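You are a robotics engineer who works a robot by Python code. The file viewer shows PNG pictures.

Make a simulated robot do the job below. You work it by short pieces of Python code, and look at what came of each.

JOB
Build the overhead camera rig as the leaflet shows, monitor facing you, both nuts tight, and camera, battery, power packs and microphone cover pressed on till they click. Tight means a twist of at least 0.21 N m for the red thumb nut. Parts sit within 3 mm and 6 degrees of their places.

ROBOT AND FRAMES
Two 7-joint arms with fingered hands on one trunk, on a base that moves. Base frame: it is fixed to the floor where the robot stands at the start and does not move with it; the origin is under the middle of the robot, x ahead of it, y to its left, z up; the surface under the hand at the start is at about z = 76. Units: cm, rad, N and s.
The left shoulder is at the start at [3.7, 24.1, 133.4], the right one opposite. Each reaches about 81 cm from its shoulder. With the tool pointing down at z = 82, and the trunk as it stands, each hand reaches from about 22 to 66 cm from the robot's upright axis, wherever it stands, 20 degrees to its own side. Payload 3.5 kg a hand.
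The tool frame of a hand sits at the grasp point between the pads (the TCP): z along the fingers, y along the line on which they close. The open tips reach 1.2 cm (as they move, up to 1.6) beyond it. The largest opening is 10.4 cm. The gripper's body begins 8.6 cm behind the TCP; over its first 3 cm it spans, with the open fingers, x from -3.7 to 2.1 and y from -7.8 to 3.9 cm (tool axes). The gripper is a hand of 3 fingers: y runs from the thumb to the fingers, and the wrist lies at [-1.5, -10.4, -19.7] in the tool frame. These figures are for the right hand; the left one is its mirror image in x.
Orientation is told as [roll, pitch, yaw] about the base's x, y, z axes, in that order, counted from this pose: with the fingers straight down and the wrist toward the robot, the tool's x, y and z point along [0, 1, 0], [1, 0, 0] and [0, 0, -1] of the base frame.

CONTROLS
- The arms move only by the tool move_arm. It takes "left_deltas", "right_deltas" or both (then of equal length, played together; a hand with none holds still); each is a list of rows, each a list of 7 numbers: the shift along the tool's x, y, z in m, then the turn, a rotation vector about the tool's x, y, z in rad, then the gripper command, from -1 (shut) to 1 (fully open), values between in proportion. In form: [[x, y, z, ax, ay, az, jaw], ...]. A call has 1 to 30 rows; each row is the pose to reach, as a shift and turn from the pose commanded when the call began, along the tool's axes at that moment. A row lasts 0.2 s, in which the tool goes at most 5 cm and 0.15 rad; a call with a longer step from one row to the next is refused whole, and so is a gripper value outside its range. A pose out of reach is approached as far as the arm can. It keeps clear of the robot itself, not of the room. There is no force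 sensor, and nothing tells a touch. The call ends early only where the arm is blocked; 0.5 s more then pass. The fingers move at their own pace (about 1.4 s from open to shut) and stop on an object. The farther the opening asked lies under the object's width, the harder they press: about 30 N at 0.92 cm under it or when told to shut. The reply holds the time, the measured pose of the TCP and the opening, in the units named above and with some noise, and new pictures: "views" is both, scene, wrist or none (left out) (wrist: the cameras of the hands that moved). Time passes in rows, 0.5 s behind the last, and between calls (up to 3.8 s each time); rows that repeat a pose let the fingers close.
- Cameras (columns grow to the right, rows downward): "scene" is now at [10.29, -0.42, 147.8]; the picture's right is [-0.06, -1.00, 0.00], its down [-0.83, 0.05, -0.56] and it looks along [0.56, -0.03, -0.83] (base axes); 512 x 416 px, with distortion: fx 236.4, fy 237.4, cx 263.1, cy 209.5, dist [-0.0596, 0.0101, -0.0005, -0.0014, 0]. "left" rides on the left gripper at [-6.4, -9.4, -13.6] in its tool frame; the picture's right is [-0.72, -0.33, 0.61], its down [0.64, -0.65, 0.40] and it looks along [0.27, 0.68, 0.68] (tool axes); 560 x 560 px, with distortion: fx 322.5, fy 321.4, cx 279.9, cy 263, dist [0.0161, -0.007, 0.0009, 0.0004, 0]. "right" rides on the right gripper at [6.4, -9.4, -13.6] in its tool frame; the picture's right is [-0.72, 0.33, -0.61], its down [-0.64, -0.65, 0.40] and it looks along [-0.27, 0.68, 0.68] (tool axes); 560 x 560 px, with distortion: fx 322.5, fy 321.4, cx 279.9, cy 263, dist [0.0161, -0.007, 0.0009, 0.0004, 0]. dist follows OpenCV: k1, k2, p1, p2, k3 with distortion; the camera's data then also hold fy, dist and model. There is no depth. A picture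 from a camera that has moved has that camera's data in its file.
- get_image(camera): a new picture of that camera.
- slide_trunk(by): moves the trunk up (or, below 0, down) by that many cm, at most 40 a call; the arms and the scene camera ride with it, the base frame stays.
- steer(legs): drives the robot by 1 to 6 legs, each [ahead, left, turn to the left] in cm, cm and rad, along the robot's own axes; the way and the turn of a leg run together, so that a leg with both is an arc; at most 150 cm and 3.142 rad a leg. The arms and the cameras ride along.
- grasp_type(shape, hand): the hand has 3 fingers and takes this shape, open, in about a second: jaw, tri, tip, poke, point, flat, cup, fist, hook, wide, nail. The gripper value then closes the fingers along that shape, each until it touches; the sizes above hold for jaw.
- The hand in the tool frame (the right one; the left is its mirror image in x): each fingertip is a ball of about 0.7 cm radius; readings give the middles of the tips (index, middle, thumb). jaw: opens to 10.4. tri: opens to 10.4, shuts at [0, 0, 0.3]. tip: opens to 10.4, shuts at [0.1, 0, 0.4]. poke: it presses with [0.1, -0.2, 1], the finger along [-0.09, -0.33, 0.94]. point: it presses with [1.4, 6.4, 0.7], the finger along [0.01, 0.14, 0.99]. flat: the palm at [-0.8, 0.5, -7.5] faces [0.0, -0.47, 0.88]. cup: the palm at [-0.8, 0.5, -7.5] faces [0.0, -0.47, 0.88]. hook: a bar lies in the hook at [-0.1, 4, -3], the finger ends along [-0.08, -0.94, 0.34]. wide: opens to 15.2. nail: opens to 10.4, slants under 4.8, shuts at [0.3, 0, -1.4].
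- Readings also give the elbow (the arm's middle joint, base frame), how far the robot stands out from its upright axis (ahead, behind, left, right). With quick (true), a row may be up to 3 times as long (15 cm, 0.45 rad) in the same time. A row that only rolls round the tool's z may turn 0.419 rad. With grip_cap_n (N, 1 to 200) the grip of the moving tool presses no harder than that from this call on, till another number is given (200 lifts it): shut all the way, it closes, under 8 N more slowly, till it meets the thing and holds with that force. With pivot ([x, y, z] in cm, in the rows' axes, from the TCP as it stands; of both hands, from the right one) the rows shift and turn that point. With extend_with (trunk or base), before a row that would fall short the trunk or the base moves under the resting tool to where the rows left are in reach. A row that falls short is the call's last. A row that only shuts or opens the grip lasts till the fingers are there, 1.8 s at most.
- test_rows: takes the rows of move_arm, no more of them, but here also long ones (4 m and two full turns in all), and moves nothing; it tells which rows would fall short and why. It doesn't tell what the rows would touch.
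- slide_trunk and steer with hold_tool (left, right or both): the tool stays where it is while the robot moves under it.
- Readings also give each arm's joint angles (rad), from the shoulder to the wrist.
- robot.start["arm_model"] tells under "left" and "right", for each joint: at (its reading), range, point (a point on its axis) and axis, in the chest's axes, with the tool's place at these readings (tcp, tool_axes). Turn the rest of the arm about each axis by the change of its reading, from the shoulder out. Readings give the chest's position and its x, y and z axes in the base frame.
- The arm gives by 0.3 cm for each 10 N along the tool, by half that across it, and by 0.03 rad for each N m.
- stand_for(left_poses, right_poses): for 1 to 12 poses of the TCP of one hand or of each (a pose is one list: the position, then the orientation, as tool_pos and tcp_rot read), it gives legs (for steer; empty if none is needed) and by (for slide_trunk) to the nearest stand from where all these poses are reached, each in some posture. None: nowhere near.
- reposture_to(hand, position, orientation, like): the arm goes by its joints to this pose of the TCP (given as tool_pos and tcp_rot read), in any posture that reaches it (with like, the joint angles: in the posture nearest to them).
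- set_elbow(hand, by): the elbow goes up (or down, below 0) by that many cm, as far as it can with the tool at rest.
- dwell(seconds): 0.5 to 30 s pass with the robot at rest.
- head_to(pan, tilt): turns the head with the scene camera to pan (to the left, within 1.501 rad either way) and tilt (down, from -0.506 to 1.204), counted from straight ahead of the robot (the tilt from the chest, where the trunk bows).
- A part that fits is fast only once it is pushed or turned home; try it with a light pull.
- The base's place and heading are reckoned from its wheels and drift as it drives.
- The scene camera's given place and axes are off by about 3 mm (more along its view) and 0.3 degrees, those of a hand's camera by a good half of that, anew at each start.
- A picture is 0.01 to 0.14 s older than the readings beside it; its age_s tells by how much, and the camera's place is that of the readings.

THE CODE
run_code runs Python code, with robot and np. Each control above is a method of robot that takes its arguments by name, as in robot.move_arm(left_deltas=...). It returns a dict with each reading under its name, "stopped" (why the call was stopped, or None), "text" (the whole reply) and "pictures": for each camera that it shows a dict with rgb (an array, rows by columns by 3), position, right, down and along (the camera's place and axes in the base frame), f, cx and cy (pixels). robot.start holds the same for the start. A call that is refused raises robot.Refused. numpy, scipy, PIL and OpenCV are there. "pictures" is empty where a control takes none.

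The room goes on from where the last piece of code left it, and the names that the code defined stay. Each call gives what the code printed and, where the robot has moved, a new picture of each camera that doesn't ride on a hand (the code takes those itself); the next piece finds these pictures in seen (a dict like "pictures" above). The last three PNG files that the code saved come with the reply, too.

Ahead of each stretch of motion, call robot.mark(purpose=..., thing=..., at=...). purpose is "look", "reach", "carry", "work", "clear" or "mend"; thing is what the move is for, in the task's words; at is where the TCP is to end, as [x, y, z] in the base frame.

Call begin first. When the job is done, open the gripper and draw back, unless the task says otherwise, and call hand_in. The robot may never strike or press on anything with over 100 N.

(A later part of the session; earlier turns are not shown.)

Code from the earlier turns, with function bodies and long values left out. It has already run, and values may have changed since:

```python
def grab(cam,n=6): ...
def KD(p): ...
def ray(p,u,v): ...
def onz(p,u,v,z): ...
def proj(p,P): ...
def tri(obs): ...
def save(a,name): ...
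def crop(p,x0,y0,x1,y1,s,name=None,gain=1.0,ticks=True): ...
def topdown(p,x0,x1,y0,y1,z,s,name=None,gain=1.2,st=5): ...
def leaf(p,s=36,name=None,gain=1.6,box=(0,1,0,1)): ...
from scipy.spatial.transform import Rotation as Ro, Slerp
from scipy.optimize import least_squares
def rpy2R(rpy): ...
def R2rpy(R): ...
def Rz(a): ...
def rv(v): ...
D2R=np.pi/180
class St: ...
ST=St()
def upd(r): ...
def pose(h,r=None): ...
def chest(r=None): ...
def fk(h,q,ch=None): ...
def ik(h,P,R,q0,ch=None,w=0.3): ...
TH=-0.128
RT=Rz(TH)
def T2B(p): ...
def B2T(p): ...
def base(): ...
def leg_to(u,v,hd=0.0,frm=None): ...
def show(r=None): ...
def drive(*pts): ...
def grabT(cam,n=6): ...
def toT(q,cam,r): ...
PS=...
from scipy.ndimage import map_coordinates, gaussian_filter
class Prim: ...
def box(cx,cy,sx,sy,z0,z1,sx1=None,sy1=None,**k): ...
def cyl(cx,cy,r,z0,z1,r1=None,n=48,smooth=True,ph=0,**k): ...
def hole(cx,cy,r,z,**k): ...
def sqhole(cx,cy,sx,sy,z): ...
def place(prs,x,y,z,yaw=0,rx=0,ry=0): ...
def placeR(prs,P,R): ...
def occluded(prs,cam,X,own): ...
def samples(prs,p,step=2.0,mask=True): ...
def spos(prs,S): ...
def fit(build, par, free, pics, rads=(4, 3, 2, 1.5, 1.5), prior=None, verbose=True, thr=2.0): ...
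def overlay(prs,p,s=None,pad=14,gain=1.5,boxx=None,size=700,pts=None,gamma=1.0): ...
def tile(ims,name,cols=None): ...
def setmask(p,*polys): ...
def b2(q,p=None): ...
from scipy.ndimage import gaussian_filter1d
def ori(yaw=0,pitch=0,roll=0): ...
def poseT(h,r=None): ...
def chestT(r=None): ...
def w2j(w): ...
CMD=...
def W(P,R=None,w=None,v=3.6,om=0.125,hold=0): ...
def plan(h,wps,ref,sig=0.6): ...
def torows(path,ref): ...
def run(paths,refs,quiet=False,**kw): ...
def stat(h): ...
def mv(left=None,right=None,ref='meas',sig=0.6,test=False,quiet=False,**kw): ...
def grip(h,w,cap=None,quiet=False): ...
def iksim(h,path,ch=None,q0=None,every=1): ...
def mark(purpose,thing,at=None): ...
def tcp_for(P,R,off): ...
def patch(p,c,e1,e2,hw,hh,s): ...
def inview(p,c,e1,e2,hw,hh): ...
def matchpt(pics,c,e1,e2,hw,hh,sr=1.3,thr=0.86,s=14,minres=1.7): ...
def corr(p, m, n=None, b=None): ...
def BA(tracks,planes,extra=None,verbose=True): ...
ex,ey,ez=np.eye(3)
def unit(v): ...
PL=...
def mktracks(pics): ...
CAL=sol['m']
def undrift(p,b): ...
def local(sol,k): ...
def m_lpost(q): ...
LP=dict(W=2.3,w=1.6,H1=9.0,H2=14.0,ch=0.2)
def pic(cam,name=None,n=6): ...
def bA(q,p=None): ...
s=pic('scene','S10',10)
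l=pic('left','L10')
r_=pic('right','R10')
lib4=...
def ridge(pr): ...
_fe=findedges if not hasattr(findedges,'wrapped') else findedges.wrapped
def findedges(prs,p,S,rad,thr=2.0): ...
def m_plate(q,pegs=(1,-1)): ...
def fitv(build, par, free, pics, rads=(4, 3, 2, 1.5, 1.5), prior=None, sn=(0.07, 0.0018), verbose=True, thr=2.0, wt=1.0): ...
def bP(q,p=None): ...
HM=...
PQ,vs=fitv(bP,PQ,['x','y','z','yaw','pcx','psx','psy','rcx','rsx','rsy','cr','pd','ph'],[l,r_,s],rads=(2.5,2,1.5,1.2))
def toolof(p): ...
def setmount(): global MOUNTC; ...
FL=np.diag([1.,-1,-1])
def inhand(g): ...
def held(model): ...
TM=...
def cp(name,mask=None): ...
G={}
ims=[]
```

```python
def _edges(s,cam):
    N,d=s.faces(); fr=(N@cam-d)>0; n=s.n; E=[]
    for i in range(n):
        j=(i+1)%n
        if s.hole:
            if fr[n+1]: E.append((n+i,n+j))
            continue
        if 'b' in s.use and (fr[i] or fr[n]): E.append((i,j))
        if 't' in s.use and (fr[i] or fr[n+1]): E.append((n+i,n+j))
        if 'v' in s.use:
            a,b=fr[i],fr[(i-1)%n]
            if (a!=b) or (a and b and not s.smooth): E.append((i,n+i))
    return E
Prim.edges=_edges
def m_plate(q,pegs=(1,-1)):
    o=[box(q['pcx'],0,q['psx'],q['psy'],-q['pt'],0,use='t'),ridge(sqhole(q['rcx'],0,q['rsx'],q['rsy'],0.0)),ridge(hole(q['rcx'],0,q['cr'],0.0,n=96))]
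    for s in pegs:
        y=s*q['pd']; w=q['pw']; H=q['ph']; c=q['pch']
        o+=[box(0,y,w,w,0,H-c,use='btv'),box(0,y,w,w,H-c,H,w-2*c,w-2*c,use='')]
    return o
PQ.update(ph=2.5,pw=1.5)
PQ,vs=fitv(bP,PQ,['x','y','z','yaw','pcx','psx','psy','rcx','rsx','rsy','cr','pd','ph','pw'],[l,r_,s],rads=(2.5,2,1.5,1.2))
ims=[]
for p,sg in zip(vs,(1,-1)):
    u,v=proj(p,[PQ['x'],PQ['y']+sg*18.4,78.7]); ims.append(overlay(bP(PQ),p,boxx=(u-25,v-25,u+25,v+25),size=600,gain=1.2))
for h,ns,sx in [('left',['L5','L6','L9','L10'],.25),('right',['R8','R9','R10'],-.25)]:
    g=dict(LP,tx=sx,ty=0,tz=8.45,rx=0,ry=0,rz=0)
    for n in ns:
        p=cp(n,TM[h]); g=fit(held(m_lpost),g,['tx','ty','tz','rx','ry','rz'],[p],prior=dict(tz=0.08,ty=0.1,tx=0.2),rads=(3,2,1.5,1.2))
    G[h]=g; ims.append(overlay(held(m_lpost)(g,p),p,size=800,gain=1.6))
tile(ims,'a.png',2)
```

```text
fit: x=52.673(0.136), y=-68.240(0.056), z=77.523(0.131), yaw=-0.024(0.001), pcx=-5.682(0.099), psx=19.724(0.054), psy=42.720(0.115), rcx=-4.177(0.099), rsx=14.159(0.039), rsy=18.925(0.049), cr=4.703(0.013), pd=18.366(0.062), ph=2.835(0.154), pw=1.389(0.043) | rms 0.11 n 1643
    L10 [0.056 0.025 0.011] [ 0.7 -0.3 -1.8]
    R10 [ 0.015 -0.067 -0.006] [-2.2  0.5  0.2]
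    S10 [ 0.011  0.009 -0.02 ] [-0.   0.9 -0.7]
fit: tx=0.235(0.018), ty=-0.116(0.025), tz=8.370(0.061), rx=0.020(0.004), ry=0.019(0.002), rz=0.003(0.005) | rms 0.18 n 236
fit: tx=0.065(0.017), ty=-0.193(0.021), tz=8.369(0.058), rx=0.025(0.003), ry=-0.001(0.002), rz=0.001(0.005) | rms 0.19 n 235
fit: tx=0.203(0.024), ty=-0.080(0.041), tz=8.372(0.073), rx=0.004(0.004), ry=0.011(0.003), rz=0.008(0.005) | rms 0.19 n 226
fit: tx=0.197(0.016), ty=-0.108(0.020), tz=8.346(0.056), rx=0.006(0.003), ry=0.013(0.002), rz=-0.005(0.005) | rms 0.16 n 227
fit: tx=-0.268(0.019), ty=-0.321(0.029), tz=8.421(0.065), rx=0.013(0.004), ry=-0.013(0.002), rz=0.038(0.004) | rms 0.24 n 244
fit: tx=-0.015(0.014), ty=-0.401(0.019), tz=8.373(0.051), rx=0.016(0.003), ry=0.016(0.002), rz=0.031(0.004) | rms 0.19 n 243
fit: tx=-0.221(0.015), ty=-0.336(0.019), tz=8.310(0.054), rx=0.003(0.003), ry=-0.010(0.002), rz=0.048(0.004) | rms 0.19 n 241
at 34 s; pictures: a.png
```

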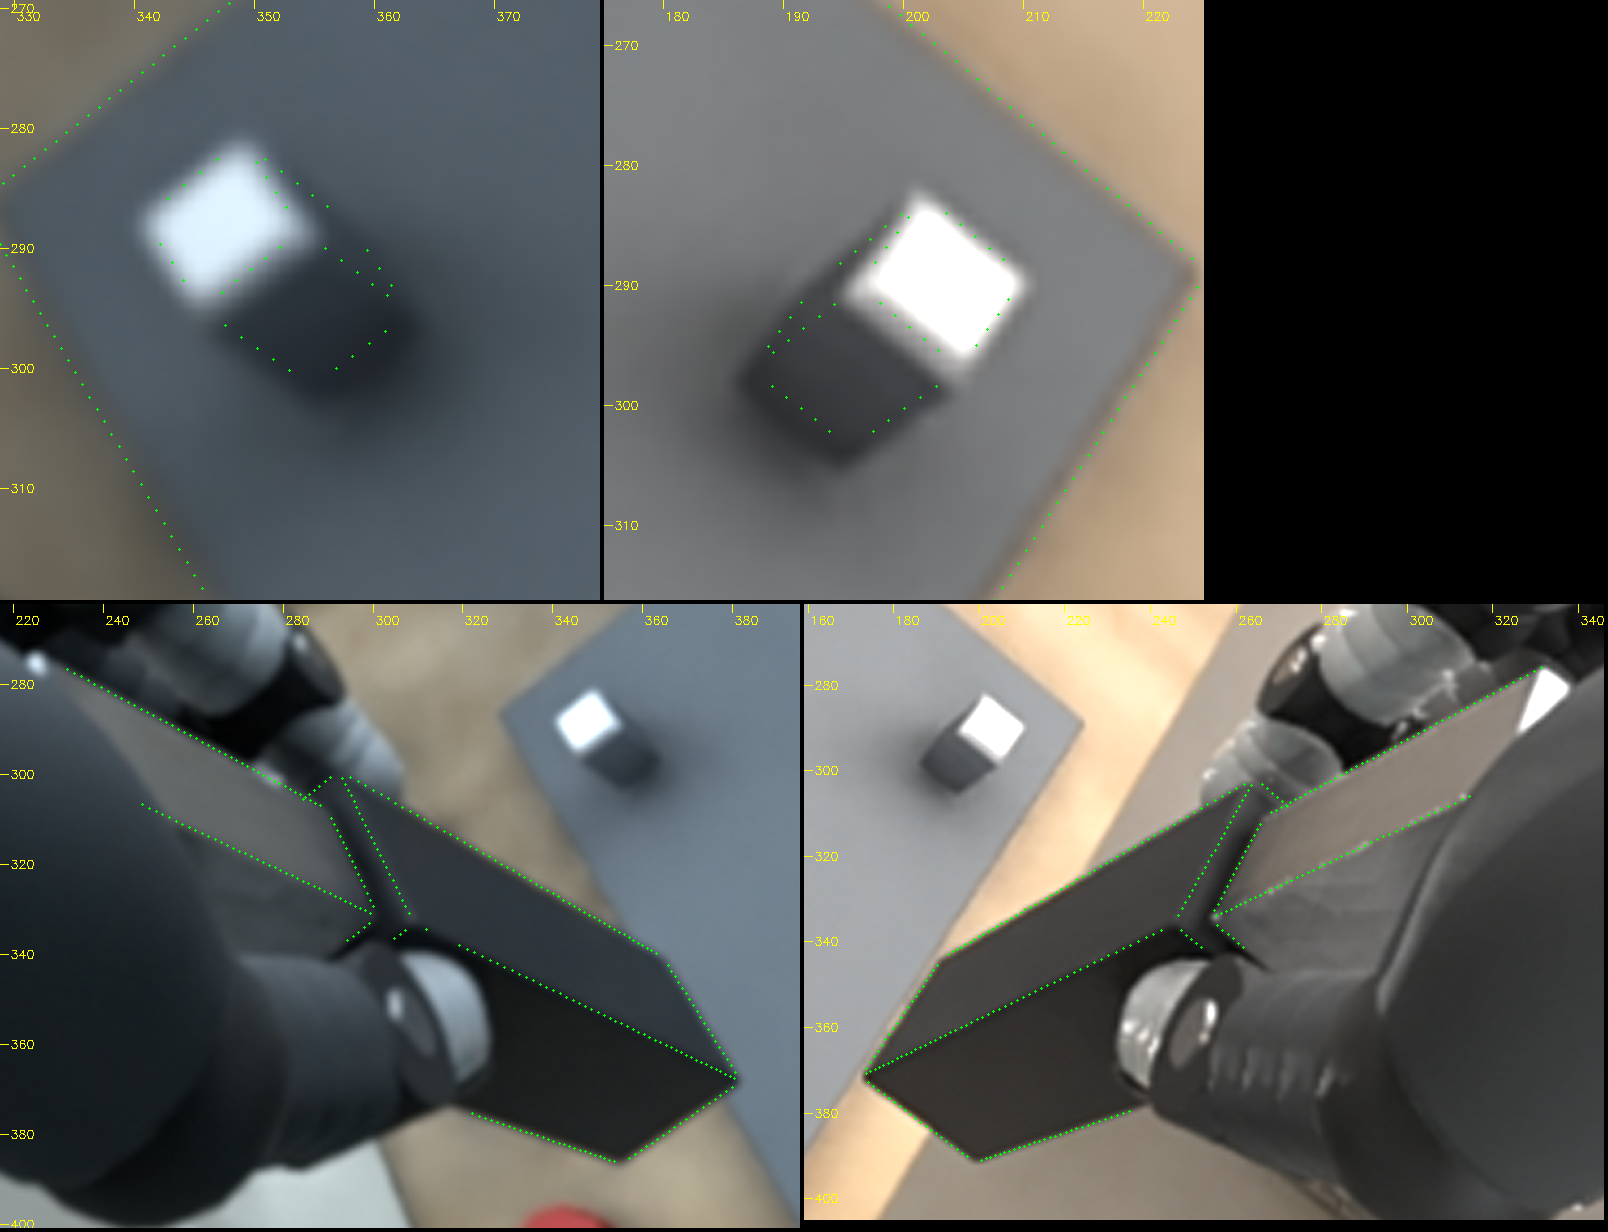

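```python
dx=-0.25
PQ.update(x=PQ['x']+dx,pcx=PQ['pcx']-dx,rcx=PQ['rcx']-dx,ph=3.1,pw=1.6,pd=18.3)
PQ,vs=fitv(bP,PQ,['x','y','z','yaw','pcx','psx','psy','rcx','rsx','rsy','cr','pd','ph'],[l,r_,s],rads=(1.5,1.5,1.2))
ims=[]
for p,sg in zip(vs,(1,-1)):
    u,v=proj(p,[PQ['x'],PQ['y']+sg*18.4,78.7]); ims.append(overlay(bP(PQ),p,boxx=(u-25,v-25,u+25,v+25),size=600,gain=1.2))
tile(ims,'a.png')
tile([crop(PS[n],270,280,400,400,3.4,gain=1.8) for n in ['L5','L6','L9','L10']]+[crop(PS[n],160,280,290,400,3.4,gain=1.5) for n in ['R8','R9','R10']],'b.png',4)
for n in ['L5','L6','L9','L10']: print(n,PS[n]['r']['left_fingertips'],PS[n]['r']['left_width'])
for n in ['R8','R9','R10']: print(n,PS[n]['r']['right_fingertips'],PS[n]['r']['right_width'])
```

```text
fit: x=52.410(0.101), y=-68.232(0.056), z=77.497(0.130), yaw=-0.024(0.001), pcx=-5.406(0.046), psx=19.736(0.054), psy=42.745(0.115), rcx=-3.900(0.045), rsx=14.168(0.039), rsy=18.936(0.049), cr=4.705(0.013), pd=18.344(0.053), ph=3.058(0.078) | rms 0.11 n 1659
    L10 [0.053 0.027 0.014] [ 0.7 -0.3 -1.8]
    R10 [ 0.017 -0.064 -0.001] [-2.2  0.5  0.2]
    S10 [ 0.01   0.009 -0.026] [-0.   0.9 -0.7]
L5 [[-0.66, 1.57, 0.44], [1.17, 1.68, 0.28], [0.02, -1.63, 0.21]] 2.01
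L6 [[-0.66, 1.57, 0.44], [1.08, 1.73, 0.35], [0.02, -1.63, 0.21]] 1.94
L9 [[-0.56, 1.54, 0.46], [1.06, 1.56, 0.3], [0.06, -1.69, 0.39]] 1.83
L10 [[-0.56, 1.54, 0.46], [1.06, 1.56, 0.3], [-0.01, -1.57, 0.24]] 1.83
R8 [[0.61, 1.5, 0.43], [-1.06, 1.6, 0.4], [0.05, -1.69, 0.14]] 1.96
R9 [[0.61, 1.5, 0.43], [-1.06, 1.6, 0.4], [0.05, -1.69, 0.14]] 1.84
R10 [[0.64, 1.52, 0.41], [-1.08, 1.52, 0.36], [0.0, -1.83, 0.35]] 1.86
at 34 s; pictures: a.png, b.png
```

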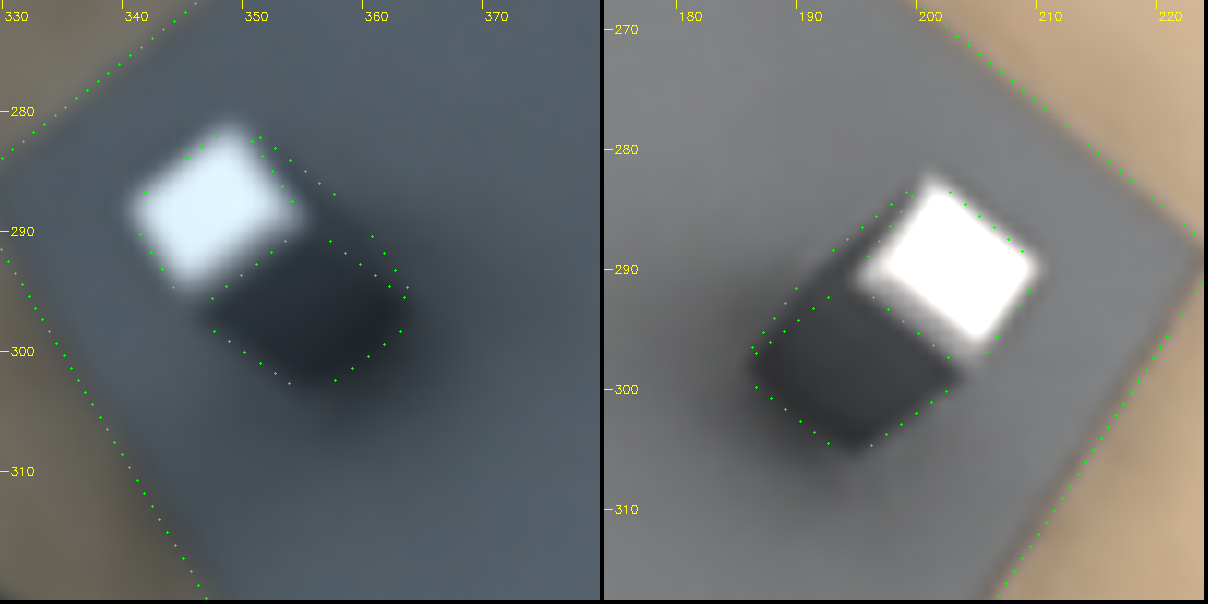

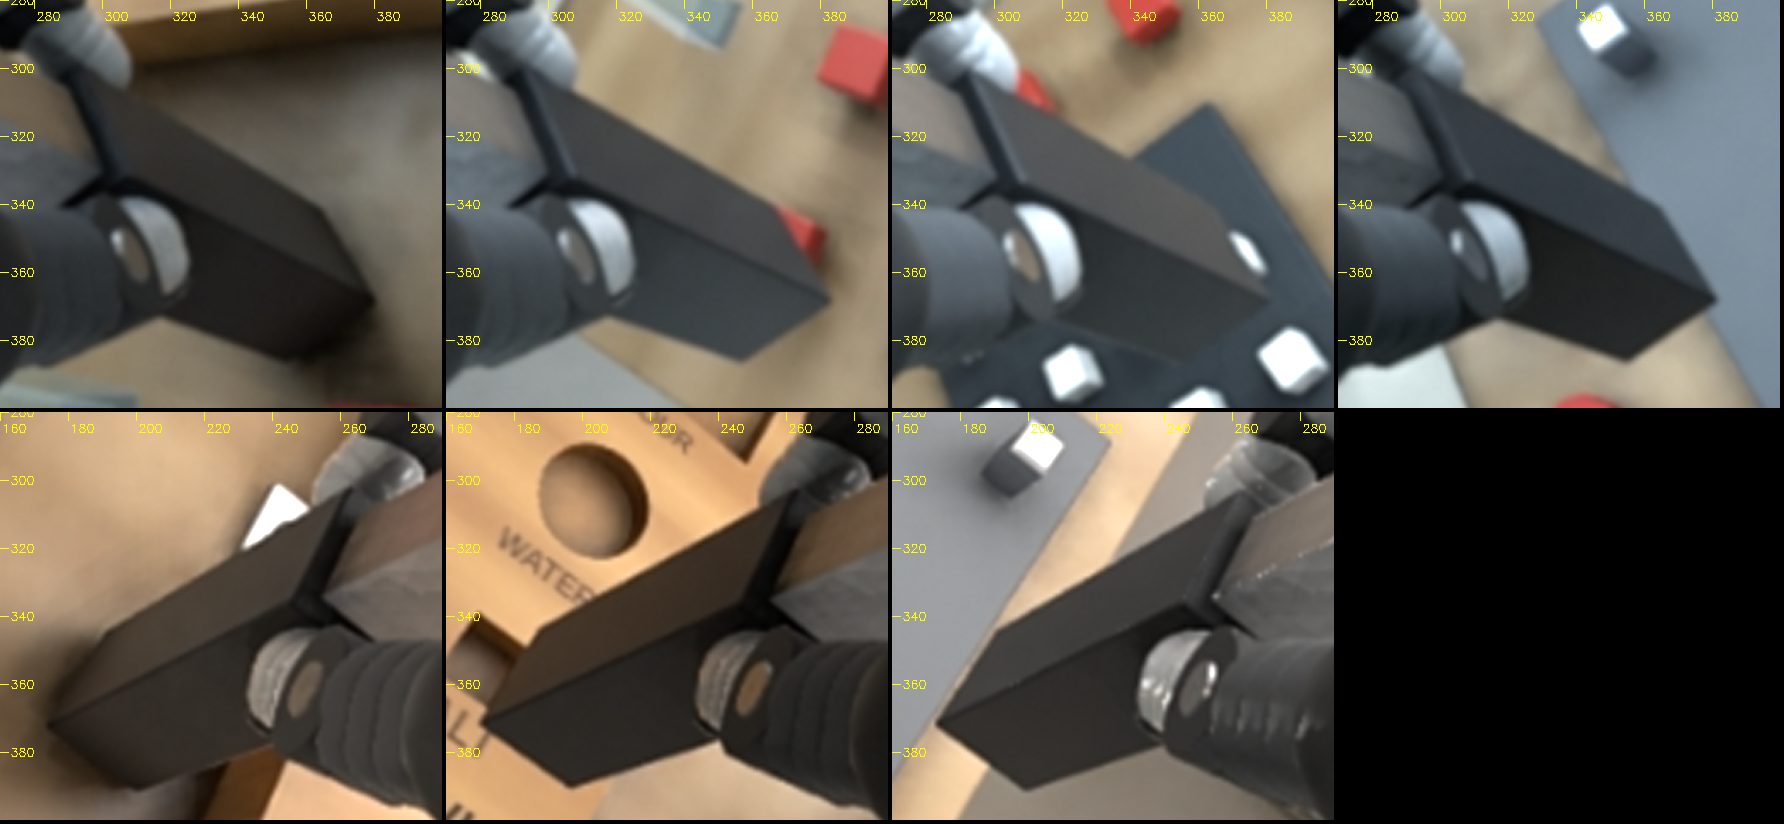

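```python
def resync():
    for h in ['left','right']: CMD[h]=poseT(h)
def partpose(g,p):
    P,R=toolof(p); t,M=inhand(g); return P+R@t,R@M
def goal(h,g,p,Pd,Rd,base=None):
    # commanded tool pose that brings the held part (as seen in view p) to Pd,Rd
    Pp,Rp=partpose(g,p); Pc,Rc=base or CMD[h]; D=Rd@Rp.T
    return np.array(Pd,float)+D@(Pc-Pp),D@Rc
def onplate(q,x,y,z): return np.array([q['x'],q['y'],q['z']])+Rz(q['yaw'])@np.array([x,y,z],float)
resync()
SG={'left':1,'right':-1}; wp={}
for h,p in zip(['left','right'],vs):
    P,R=goal(h,G[h],p,onplate(PQ,0,SG[h]*PQ['pd'],4.1),Rz(PQ['yaw'])); print(P,R2rpy(R)/D2R)
    wp[h]=[W(P+[-1,0,4],R),W(P,v=2)]
mark('carry','lower posts onto the pegs',onplate(PQ,0,PQ['pd'],8.4))
mv(**wp,ref='cmd')
```

```text
[ 52.804 -50.038  90.034] [ -0.606  -0.231 -91.688]
[ 52.163 -86.893  89.869] [  0.702  -0.151 -88.564]
left t=38.0 [ 52.682 -49.833  89.91 ] rpy [ -0.401  -0.286 -91.501] dev [-0.122  0.205 -0.124] drot(mrad) [-1. -4.  3.] w 1.83 elb [ 27. -35. 113.] q [ 0.75  0.34 -0.48  0.97  1.2  -1.45 -1.46]
right t=38.0 [ 52.063 -86.855  89.72 ] rpy [  0.745  -0.401 -88.579] dev [-0.1    0.038 -0.149] drot(mrad) [-4. -1. -0.] w 1.86 elb [ 30. -95. 116.] q [ 0.97  0.17 -1.26  1.06  0.47 -1.87  2.35]
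at 38 s; pictures: scene
```

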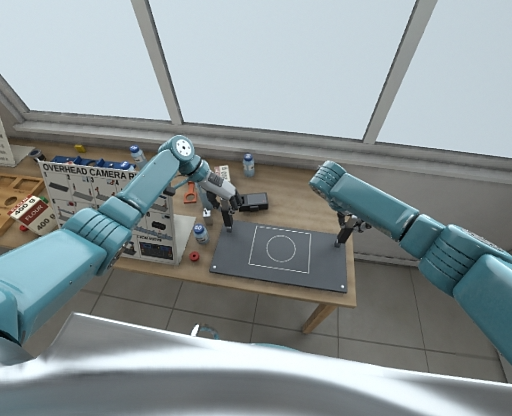

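```python
def joint(pics,hs,model,Gs,PQ,free=('tx','ty','tz','rx','ry','rz'),prior=None,rig=None,rads=(3,2,1.5,1.2),pfree=('x','y','z','yaw')):
    # held parts and rig in one fit; returns plate pose, in-hand poses, corrected views
    rig=rig or m_plate; par=dict(PQ); fr=list(pfree); pr={}
    for h in hs:
        for k in free: par[h+k]=Gs[h][k]; fr.append(h+k); pr[h+k]=(prior or {}).get(k,100)
    def b(q,p):
        o=place(rig(q),q['x'],q['y'],q['z'],q['yaw'])
        if p['cam'] in hs:
            h=p['cam']; g=dict(Gs[h]); g.update({k:q[h+k] for k in free}); o+=held(model)(g,p)
        return o
    par,vs=fitv(b,par,fr,pics,rads=rads,prior=pr)
    Gn={h:dict(Gs[h],**{k:par[h+k] for k in free}) for h in hs}
    return {k:par[k] for k in PQ},Gn,vs,[b(par,p) for p in vs]
pic('left','L11');pic('right','R11')
pl,pr_=cp('L11',TM['left']),cp('R11',TM['right'])
PQ1,G1,vs,ms=joint([pl,pr_],['left','right'],m_lpost,G,PQ,prior=dict(tz=0.08),pfree=('x','y','z','yaw','ph'))
for h,p in zip(['left','right'],vs):
    Pp,Rp=partpose(G1[h],p); print(h,'err',Rz(-PQ1['yaw'])@(Pp-onplate(PQ1,0,SG[h]*PQ['pd'],0)),Ro.from_matrix(Rp@Rz(-PQ1['yaw'])).as_rotvec()/D2R)
tile([overlay(ms[0],vs[0],boxx=(300,280,460,440),size=800,gain=1.8),overlay(ms[1],vs[1],boxx=(100,280,260,440),size=800,gain=1.5)],'a.png')
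tile([overlay(m,p,boxx=(0,0,560,560),size=800,gain=1.3) for m,p in zip(ms,vs)],'b.png')
```

```text
fit: x=52.392(0.057), y=-67.984(0.056), z=77.457(0.065), yaw=-0.027(0.001), ph=3.255(0.044), lefttx=0.192(0.014), leftty=-0.123(0.018), lefttz=8.357(0.049), leftrx=0.005(0.003), leftry=0.014(0.001), leftrz=-0.025(0.005), righttx=-0.225(0.013), rightty=-0.352(0.016), righttz=8.273(0.045), rightrx=0.003(0.002), rightry=-0.009(0.001), rightrz=0.028(0.003) | rms 0.23 n 1605
    L11 [-0.076 -0.079  0.012] [ 2.9 -0.1 -2.1]
    R11 [-0.068  0.086 -0.01 ] [-1.9 -2.  -0.2]
left err [ 0.102 -0.213  4.171] [-0.107 -0.349  1.455]
right err [-0.089 -0.028  3.948] [ 0.069 -0.255  1.438]
at 38 s; pictures: a.png, b.png
```

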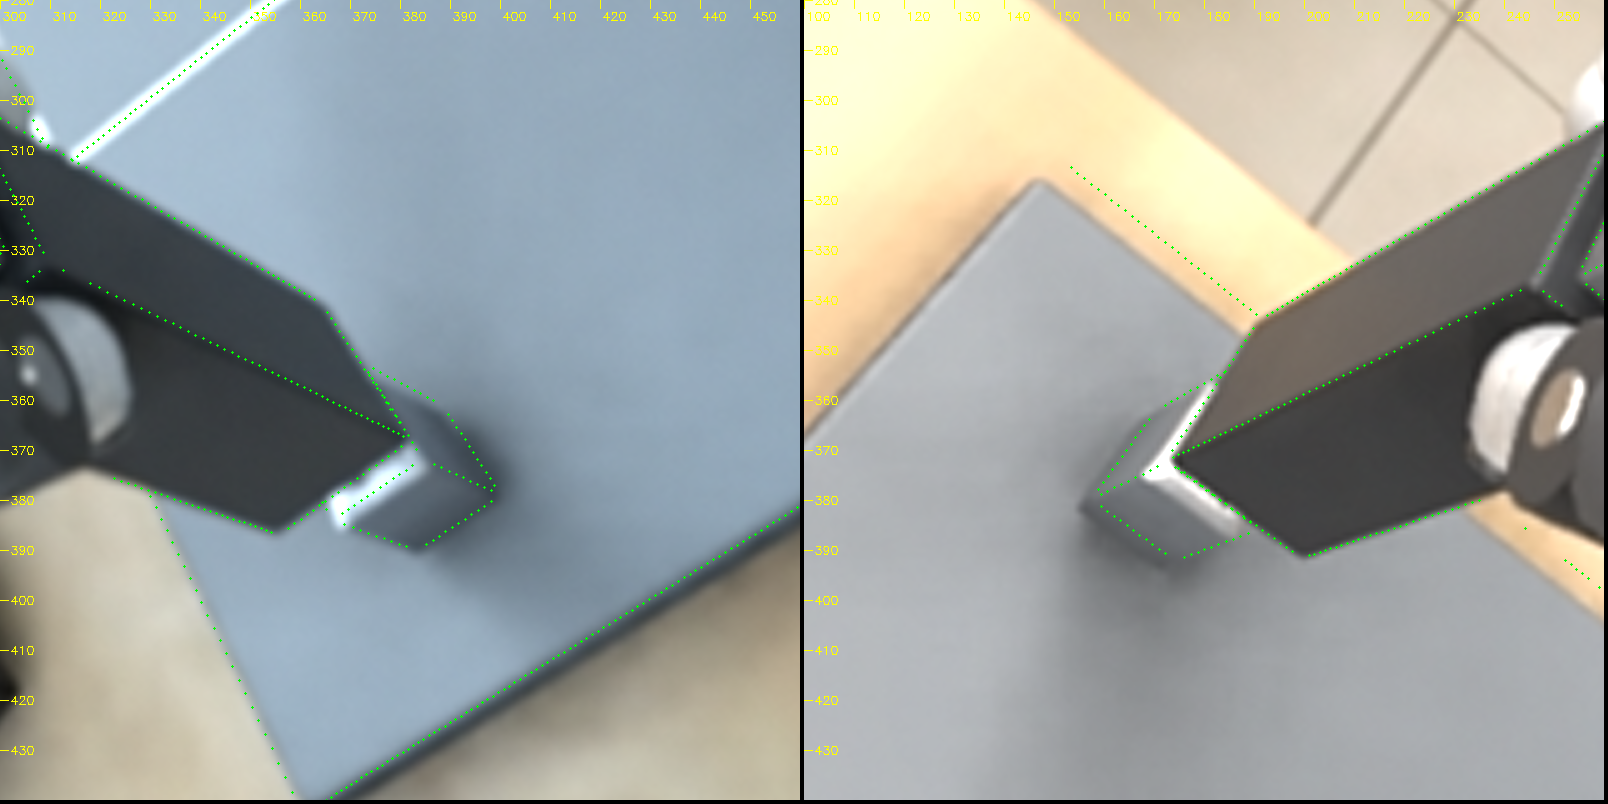

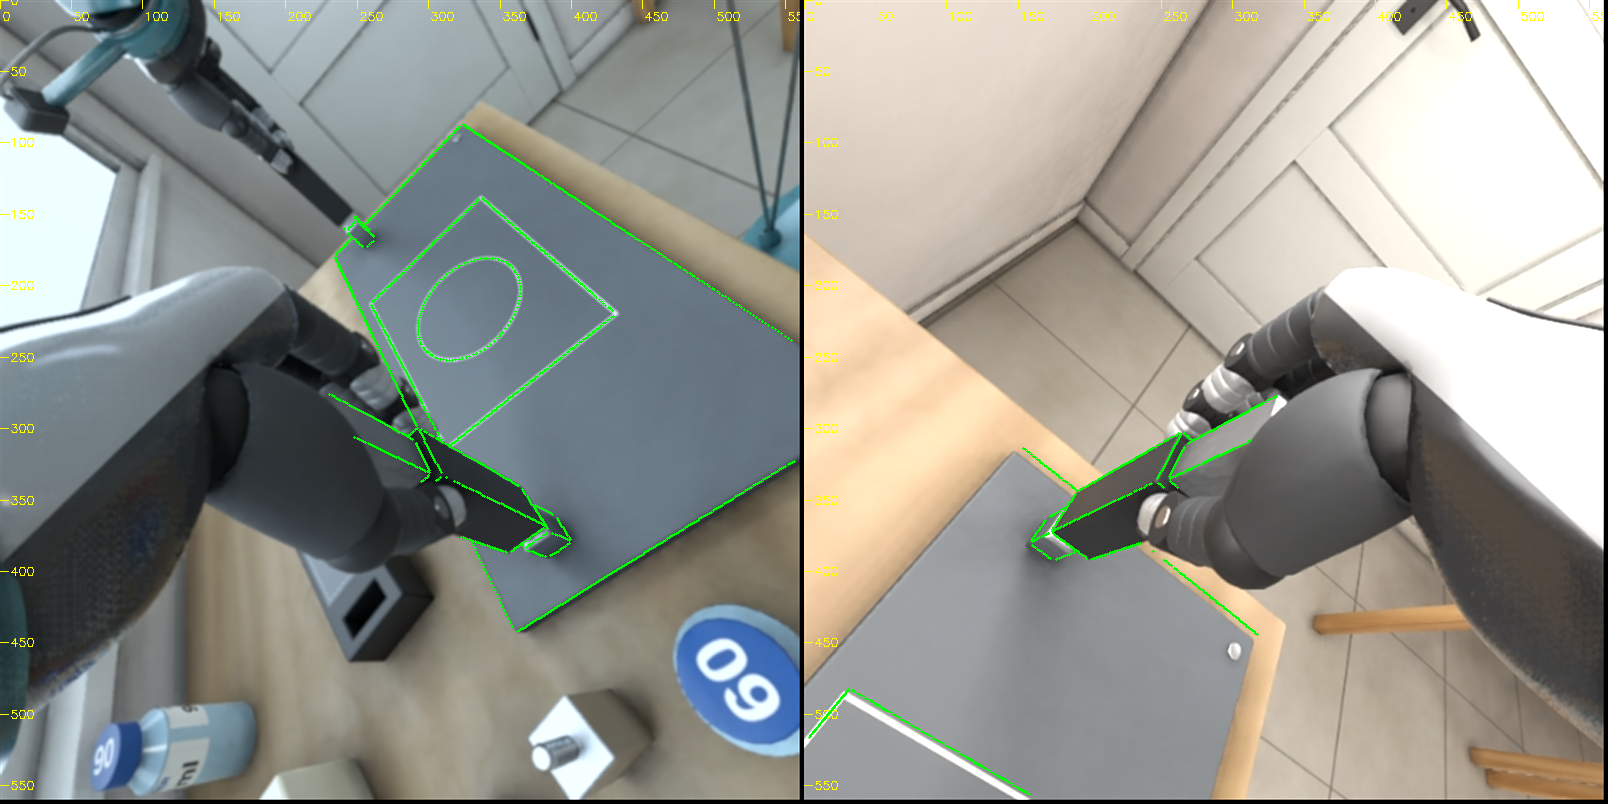

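```python
for p in PS.values():
    if p['cam']!='scene': p['tool']=poseT(p['cam'],p['r'])
    p['org']=B2T(list(p['r']['robot x, y, heading'][:2])+[0])
lib5=r'''
if 'TOFF' not in globals(): TOFF=np.zeros(3)
def T2B(p): return RT@(np.array(p,float)-TOFF)
def B2T(p): return RT.T@np.array(p,float)+TOFF
def baseT():
    b=base(); return np.r_[B2T([b[0],b[1],0])[:2],b[2]-TH]
def standid(r=None): return tuple(float(v) for v in np.round((r or ST.r)['robot x, y, heading'][:2],0))
def pic(cam,name=None,n=6):
    p=grab(cam,n); p['position']=B2T(p['position'])
    for k in ['right','down','along']: p[k]=RT.T@p[k]
    p['r']={k:v for k,v in ST.r.items() if k not in('pictures','text')}; p['cam']=cam
    p['name']=name or '%s%d'%(cam[0].upper(),100+len(PS)); p['stand']=STAND; p['org']=np.r_[baseT()[:2],0]
    if cam!='scene': p['tool']=poseT(cam)
    PS[p['name']]=p
    return corr(p,CAL[cam])
def corr(p,m,n=None,b=None):
    M=np.c_[p['right'],p['down'],p['along']]; d=m if n is None else m+n
    C=p['position']+M@d[:3]; M=M@rv(d[3:])
    if b is not None:
        o=p['org']; Rb=Rz(b[2]); C=o+Rb@(C-o)+[b[0],b[1],0]; M=Rb@M
    q=dict(p); q.update(position=C,right=M[:,0],down=M[:,1],along=M[:,2]); return q
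def reloc(b,stand=None):
    # apply a stand's drift b (shift, turn about the robot) to its pictures, and to the frame if it is the present stand
    global RT,TOFF,TH
    stand=stand or STAND; Rb=Rz(b[2]); sh=np.array([b[0],b[1],0])
    ps=[p for p in PS.values() if p['stand']==stand]; o=ps[0]['org'].copy(); f=lambda P:o+Rb@(P-o)+sh
    for p in ps:
        p['position']=f(p['position']); p['org']=f(p['org'])
        for k in ['right','down','along']: p[k]=Rb@p[k]
        if 'tool' in p: p['tool']=(f(p['tool'][0]),Rb@p['tool'][1])
    if stand==STAND:
        TOFF=f(TOFF); TH=TH-b[2]; RT=Rz(TH)
        for h in CMD: CMD[h]=(f(CMD[h][0]),Rb@CMD[h][1])
def setmount():
    global MOUNTC; MOUNTC={}
    for h in ['left','right']:
        ps=[p for p in PS.values() if p['cam']==h]; t=[];M=[]
        for p in ps:
            pc=corr(p,CAL[h]); P,R=p['tool']; t.append(R.T@(pc['position']-P)); M.append(R.T@np.c_[pc['right'],pc['down'],pc['along']])
        MOUNTC[h]=(np.mean(t,0),Ro.from_matrix(np.array(M)).mean().as_matrix()); print(h,MOUNTC[h][0],np.std(t,0),len(t))
def drive(*pts):
    global STAND
    legs=[];frm=None
    for p in pts:
        l,frm=leg_to(*p,frm=frm); legs.append(l)
    r=upd(robot.steer(legs=legs)); STAND=('s',len(ST.log)); resync(); show(); return r
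'''
open('lib5.py','w').write(lib5); exec(lib5)
mp={}
for p in PS.values():
    mp.setdefault(p['stand'],('s',len(mp))); p['stand']=mp[p['stand']]
STAND=PS['L11']['stand']; print(mp,STAND)
pic('scene','S11',10)
reloc([0.1,4.4,0.018])
for k in ['S10','S11']: pass
tile([np.clip(leaf(cp(k),16,gain=1.4,box=(-.1,1.15,-.15,1.1)),0,255).astype(np.uint8) for k in ['S0','S10','S11']],'a.png',2)
tile([topdown(cp(k),32,62,-90,-36,77.4,11) for k in ['R0','R1','S0','L10','R10','L11','R11','S10']],'b.png',3)
```

```text
{(np.float64(-0.0), np.float64(0.0)): ('s', 0), (np.float64(3.0), np.float64(23.0)): ('s', 1), (np.float64(10.0), np.float64(61.0)): ('s', 2), (np.float64(-7.0), np.float64(-68.0)): ('s', 3)} ('s', 3)
at 38 s; pictures: a.png, b.png
```

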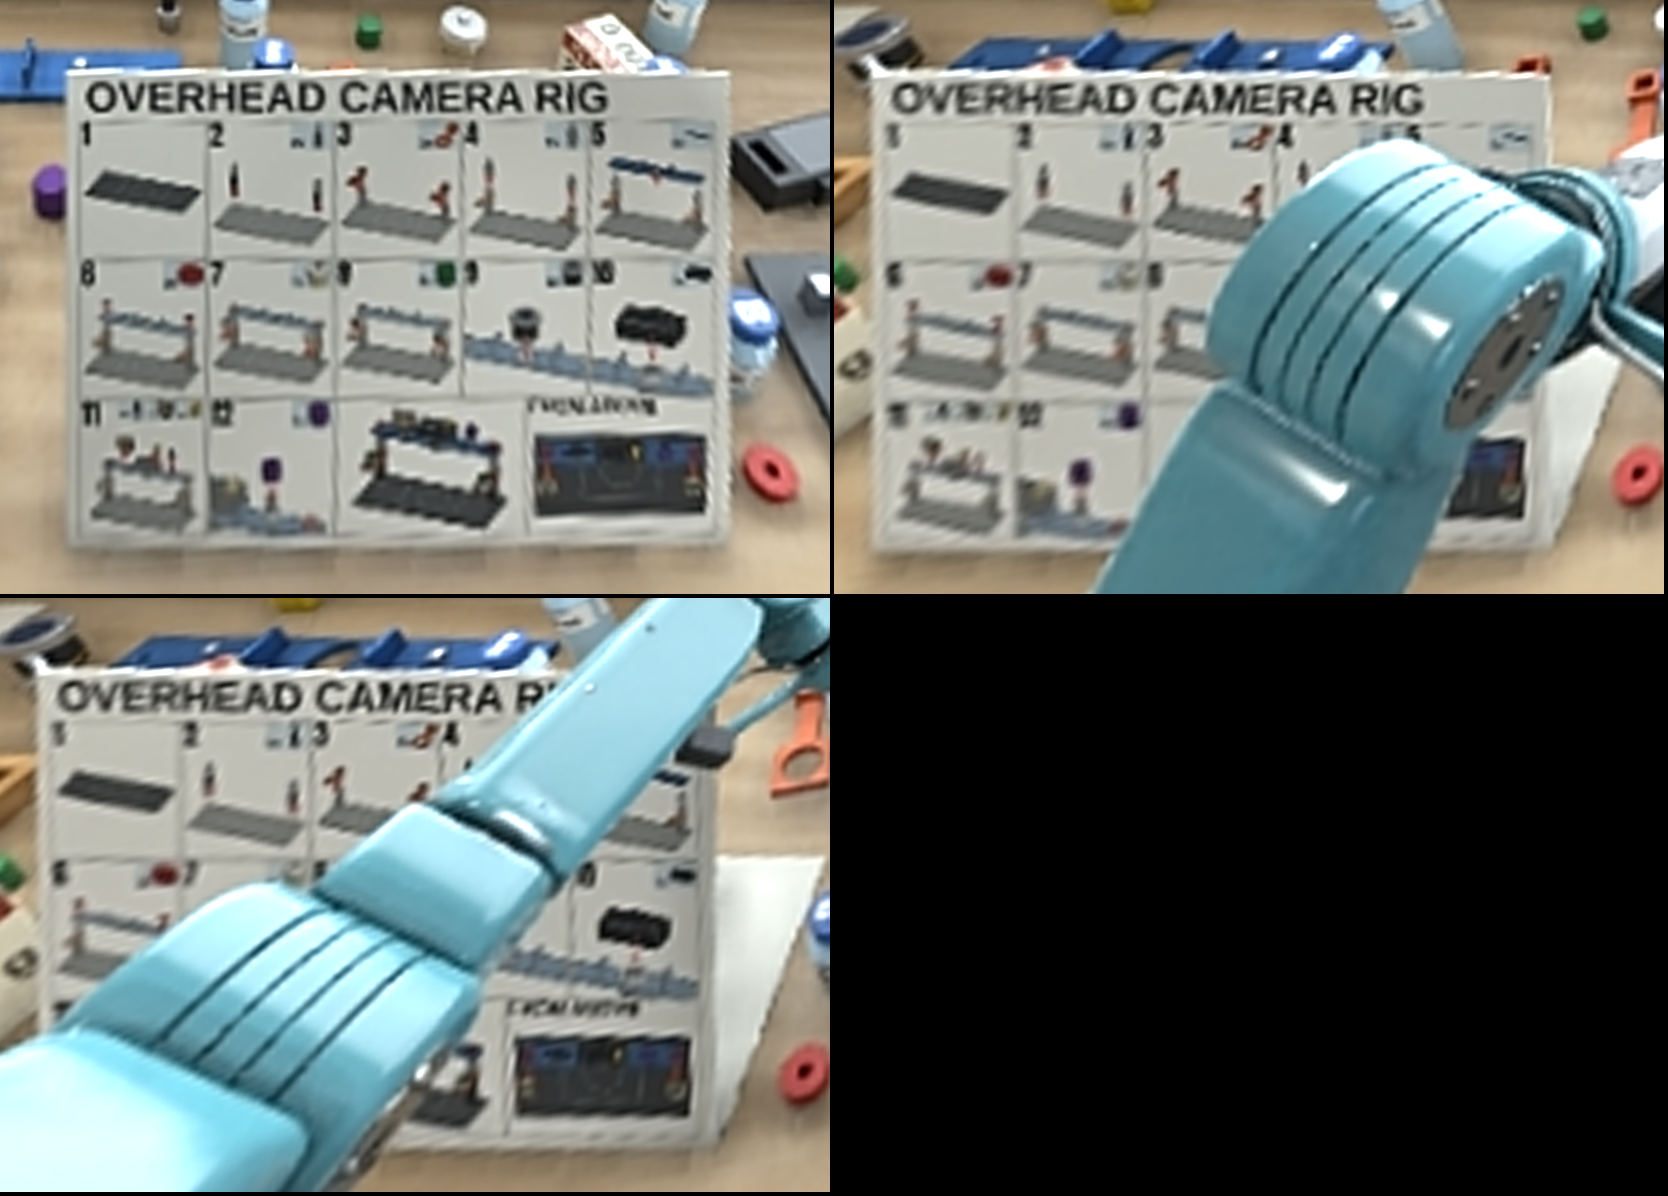

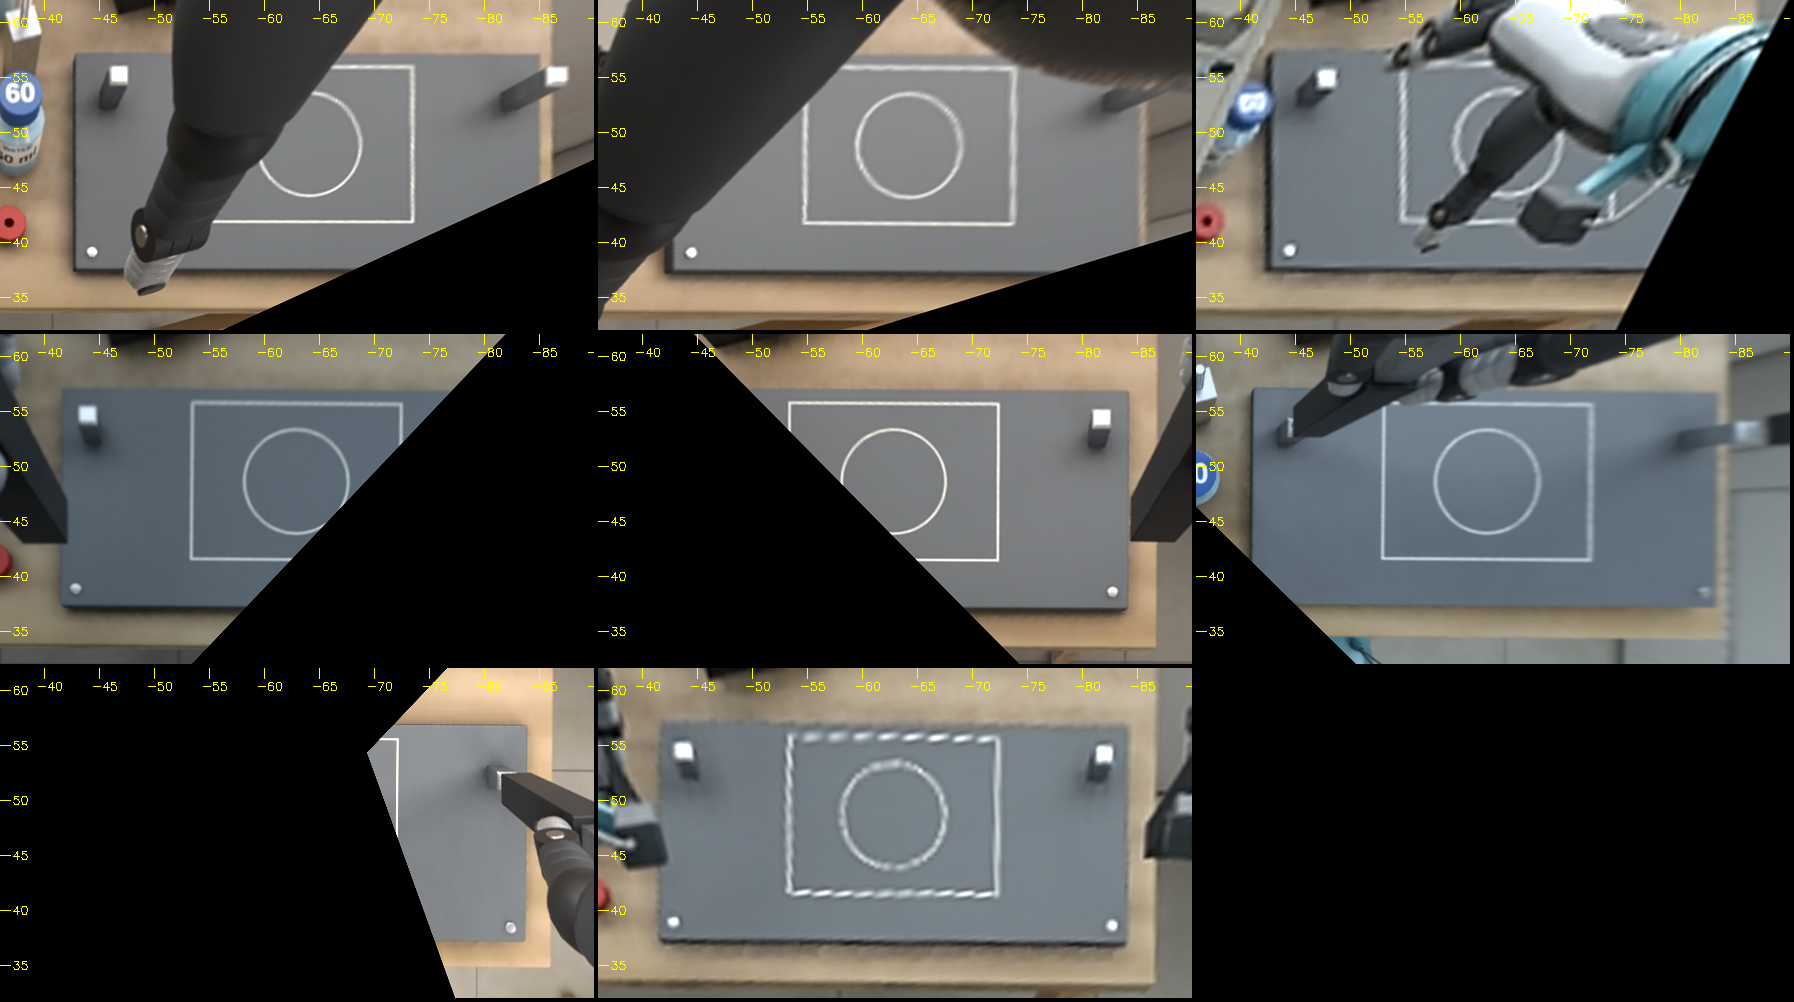

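```python
reloc([0.1,-1.4,0.004])
src=open('lib3.py').read().replace(".ravel()/0.3",".ravel()/0.15").replace("e*0.3 if raw","e*0.15 if raw")
src=src[:src.index('def corr(')]+src[src.index('def BA('):]
exec(src)
PL['plate']=(np.array([48.6,-64,77.4]),ex,ey,np.array([1,1e-4,1e-4]))
PL['card']=(PL['card'][0]+np.cross(PL['card'][1],PL['card'][2])*1.0,)+PL['card'][1:]
def allviews(): return [corr(p,CAL[p['cam']]) for p in PS.values() if p['name'] not in SKIP]
SKIP={'L5','R8','L7','S11'}
def platetracks(pics):
    tr=[]
    for u,v,hw,hh in [(55.8,-54.6,1.0,1.4),(55.8,-73.5,1.0,1.4),(41.7,-54.6,1.5,1.5),(41.7,-73.5,1.5,1.5),(39.1,-44.2,1.0,1.0),(38.9,-83.9,1,1),(48.7,-64,5.5,5.5),(57.1,-42.8,1.2,1.2),(57,-85.3,1.2,1.2)]:
        c=np.array([u,v,77.4]); o=matchpt(pics,c,ex,ey,hw,hh,sr=1.0,thr=0.88)
        print(u,v,[a[0] for a in o] if o else None)
        if o and hw>1.0 and hw!=1.2 or (o and u==55.8): tr.append(dict(X=c,obs=o,pl='plate'))
        elif o and hw==1.0: tr.append(dict(X=c+[0,0,.2],obs=o,pl=None))
    return tr
av=allviews(); TR_=mktracks(av)+platetracks(av); print(len(TR_))
sol=BA(TR_,PL)
```

```text
55.8 -54.6 ['L10', 'S1']
55.8 -73.5 ['L10', 'R10', 'L11', 'R0', 'S10']
41.7 -54.6 ['L10', 'L11', 'R1', 'S10', 'S0']
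41.7 -73.5 ['R10', 'L11', 'R1', 'S10']
39.1 -44.2 ['R0', 'L10', 'R1', 'S10', 'S0', 'S1']
38.9 -83.9 ['S10', 'R10', 'R11', 'L11']
48.7 -64 ['L11', 'R1', 'S10']
57.1 -42.8 ['L11', 'R0', 'S0']
57 -85.3 ['R10', 'R11', 'R0', 'S10']
136
it 38 cost 712.7818141843587 n 2210
left [0.006 0.01  0.132] [-5.315  0.424  1.093] sd [0.066 0.053 0.075] [0.806 0.822 0.764]
right [ 0.184 -0.074  0.592] [ 0.617  0.506 -0.739] sd [0.067 0.051 0.074] [0.899 0.797 0.752]
scene [-0.147  0.038 -0.072] [ 3.571 -0.667 -1.541] sd [0.039 0.08  0.086] [0.861 0.786 0.83 ]
  L0 9 med 0.05 [ 0.033 -0.02  -0.068] [-0.5  0.3 -0.5]
  L1 10 med 0.09 [ 0.026 -0.018 -0.015] [ 0.1  0.3 -0.3]
  L10 41 med 0.06 [0.011 0.054 0.053] [-0.6  0.2 -0.1]
  L11 5 med 0.07 [ 0.005 -0.062 -0.004] [ 2.3  0.5 -1.2]
  L2 44 med 0.02 [ 0.016 -0.009  0.04 ] [-0.7  0.1 -0.2]
  L3 16 med 0.03 [ 0.019 -0.003 -0.054] [-0.9 -0.1  2.1]
  L4 8 med 0.02 [-0.037  0.023 -0.005] [-0.2  0.1  1.2]
  L6 35 med 0.02 [-0.013  0.033 -0.007] [-1.2 -0.7 -1.2]
  L9 48 med 0.03 [-0.06   0.004  0.068] [ 0.5 -0.6  0.6]
  R0 16 med 0.05 [ 0.073 -0.067 -0.026] [-0.1  2.7  0.3]
  R1 41 med 0.04 [0.004 0.009 0.01 ] [ 0.3  0.6 -0.7]
  R10 3 med 0.03 [-0.042  0.015 -0.014] [-1.3 -1.   1.2]
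  R11 1 med 0.06 [-0.085 -0.062  0.041] [ 2.3 -2.3  1.2]
  R2 20 med 0.04 [-0.028  0.     0.009] [ 1.3 -0.4 -0.2]
  R3 41 med 0.02 [-0.018  0.072 -0.092] [-0.3  1.1 -0.6]
  R6 47 med 0.03 [0.056 0.043 0.078] [-0.7  0.9 -0.6]
  R7 31 med 0.03 [ 0.09   0.012 -0.018] [-0.8 -1.1 -0.9]
  R9 31 med 0.02 [-0.024 -0.035  0.05 ] [-0.5 -0.4  0.1]
  S0 111 med 0.04 [ 0.001  0.004 -0.02 ] [ 0.1 -0.2 -0.5]
  S1 63 med 0.03 [ 0.024 -0.012 -0.048] [-0.6  1.3  0. ]
  S10 37 med 0.03 [-0.008  0.007 -0.005] [-0.2  0.   0. ]
  S2 46 med 0.05 [-0.001 -0.017  0.082] [ 0.8 -0.5  0.5]
  S3 49 med 0.05 [-0.025 -0.016  0.038] [ 0.1 -0.1  0. ]
  S4 93 med 0.04 [-0.     0.026 -0.024] [ 0.2 -0.2 -0.1]
  S5 96 med 0.04 [ 0.004  0.009 -0.024] [-0.1 -0.3 -0.2]
 stand ['s' '0'] [-0.104  0.032 -0.003]
 stand ['s' '1'] [-0.13  -0.036  0.   ]
 stand ['s' '2'] [-0.033 -0.045  0.006]
 stand ['s' '3'] [ 0.273 -0.467 -0.002]
 plane tray [-0.261 -0.     0.   ] 0.1051319449489825
 plane card [-0.015 -0.016 -0.002] 0.36754148914994716
 plane leaf [ 0.223 -0.01  -0.001] 0.3065340072099959
 plane plate [-0.205  0.    -0.   ] 0.11315755107859993
at 38 s; pictures: none, as the robot has not moved
```

```python
def adopt(sol):
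    global CAL
    CAL=sol['m']
    for s_,b in sol['drift'].items(): reloc(b,s_)
    for t,X in zip(TR_,sol['X']): t['X']=X
    setmount()
adopt(sol)
PQ.update(x=52.6,y=-64.45,z=77.2,yaw=-0.004)
views=[cp('L10',HM['left']),cp('R10',HM['right']),cp('S10'),cp('L11',HM['left']),cp('R11',HM['right']),cp('R0',[(560,225),(400,186),(360,190),(275,250),(290,340),(215,400),(185,470),(215,482),(560,350),(560,520)]),cp('R1',[(560,225),(400,186),(360,190),(275,250),(290,340),(215,400),(185,470),(215,482),(425,355),(490,470),(560,520)])]
PQ,vs=fitv(bP,PQ,['x','y','z','yaw','psx','psy','rsx','rsy','cr'],views,rads=(7,5,3,2),verbose=False)
PQ,vs=fitv(bP,PQ,['x','y','z','yaw','pcx','psx','psy','rcx','rsx','rsy','cr','pd','ph'],views,rads=(2,1.5,1.2))
tile([overlay(bP(PQ),p,size=800,gain=1.3) for p in vs[3:6]],'a.png',2)
crop(cp('S11'),100,130,280,280,8,'b.png',1.2)
```

```text
left [ -6.399  -9.25  -13.546] [0.079 0.044 0.054] 11
right [  6.221  -8.899 -13.322] [0.062 0.085 0.065] 10
fit: x=52.896(0.044), y=-64.504(0.037), z=77.159(0.051), yaw=-0.002(0.001), pcx=-5.384(0.016), psx=19.828(0.023), psy=42.946(0.049), rcx=-3.857(0.016), rsx=14.235(0.016), rsy=19.025(0.021), cr=4.724(0.006), pd=18.473(0.021), ph=3.163(0.024) | rms 0.18 n 3652
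    L10 [0.056 0.079 0.049] [-1.  -0.1 -0.4]
    R10 [-0.076 -0.027 -0.044] [-2.9 -0.4  0.2]
    S10 [-0.009  0.027 -0.048] [-0.9  0.2  0.1]
    L11 [ 0.034 -0.055  0.153] [2.5 0.5 1. ]
    R11 [-0.044 -0.161 -0.13 ] [ 3.  -0.5 -1.1]
    R0 [-0.031 -0.085 -0.028] [-0.7  3.9 -1.4]
    R1 [ 0.053  0.062 -0.02 ] [ 1.2 -0.3  0.4]
at 38 s; pictures: a.png, b.png
```

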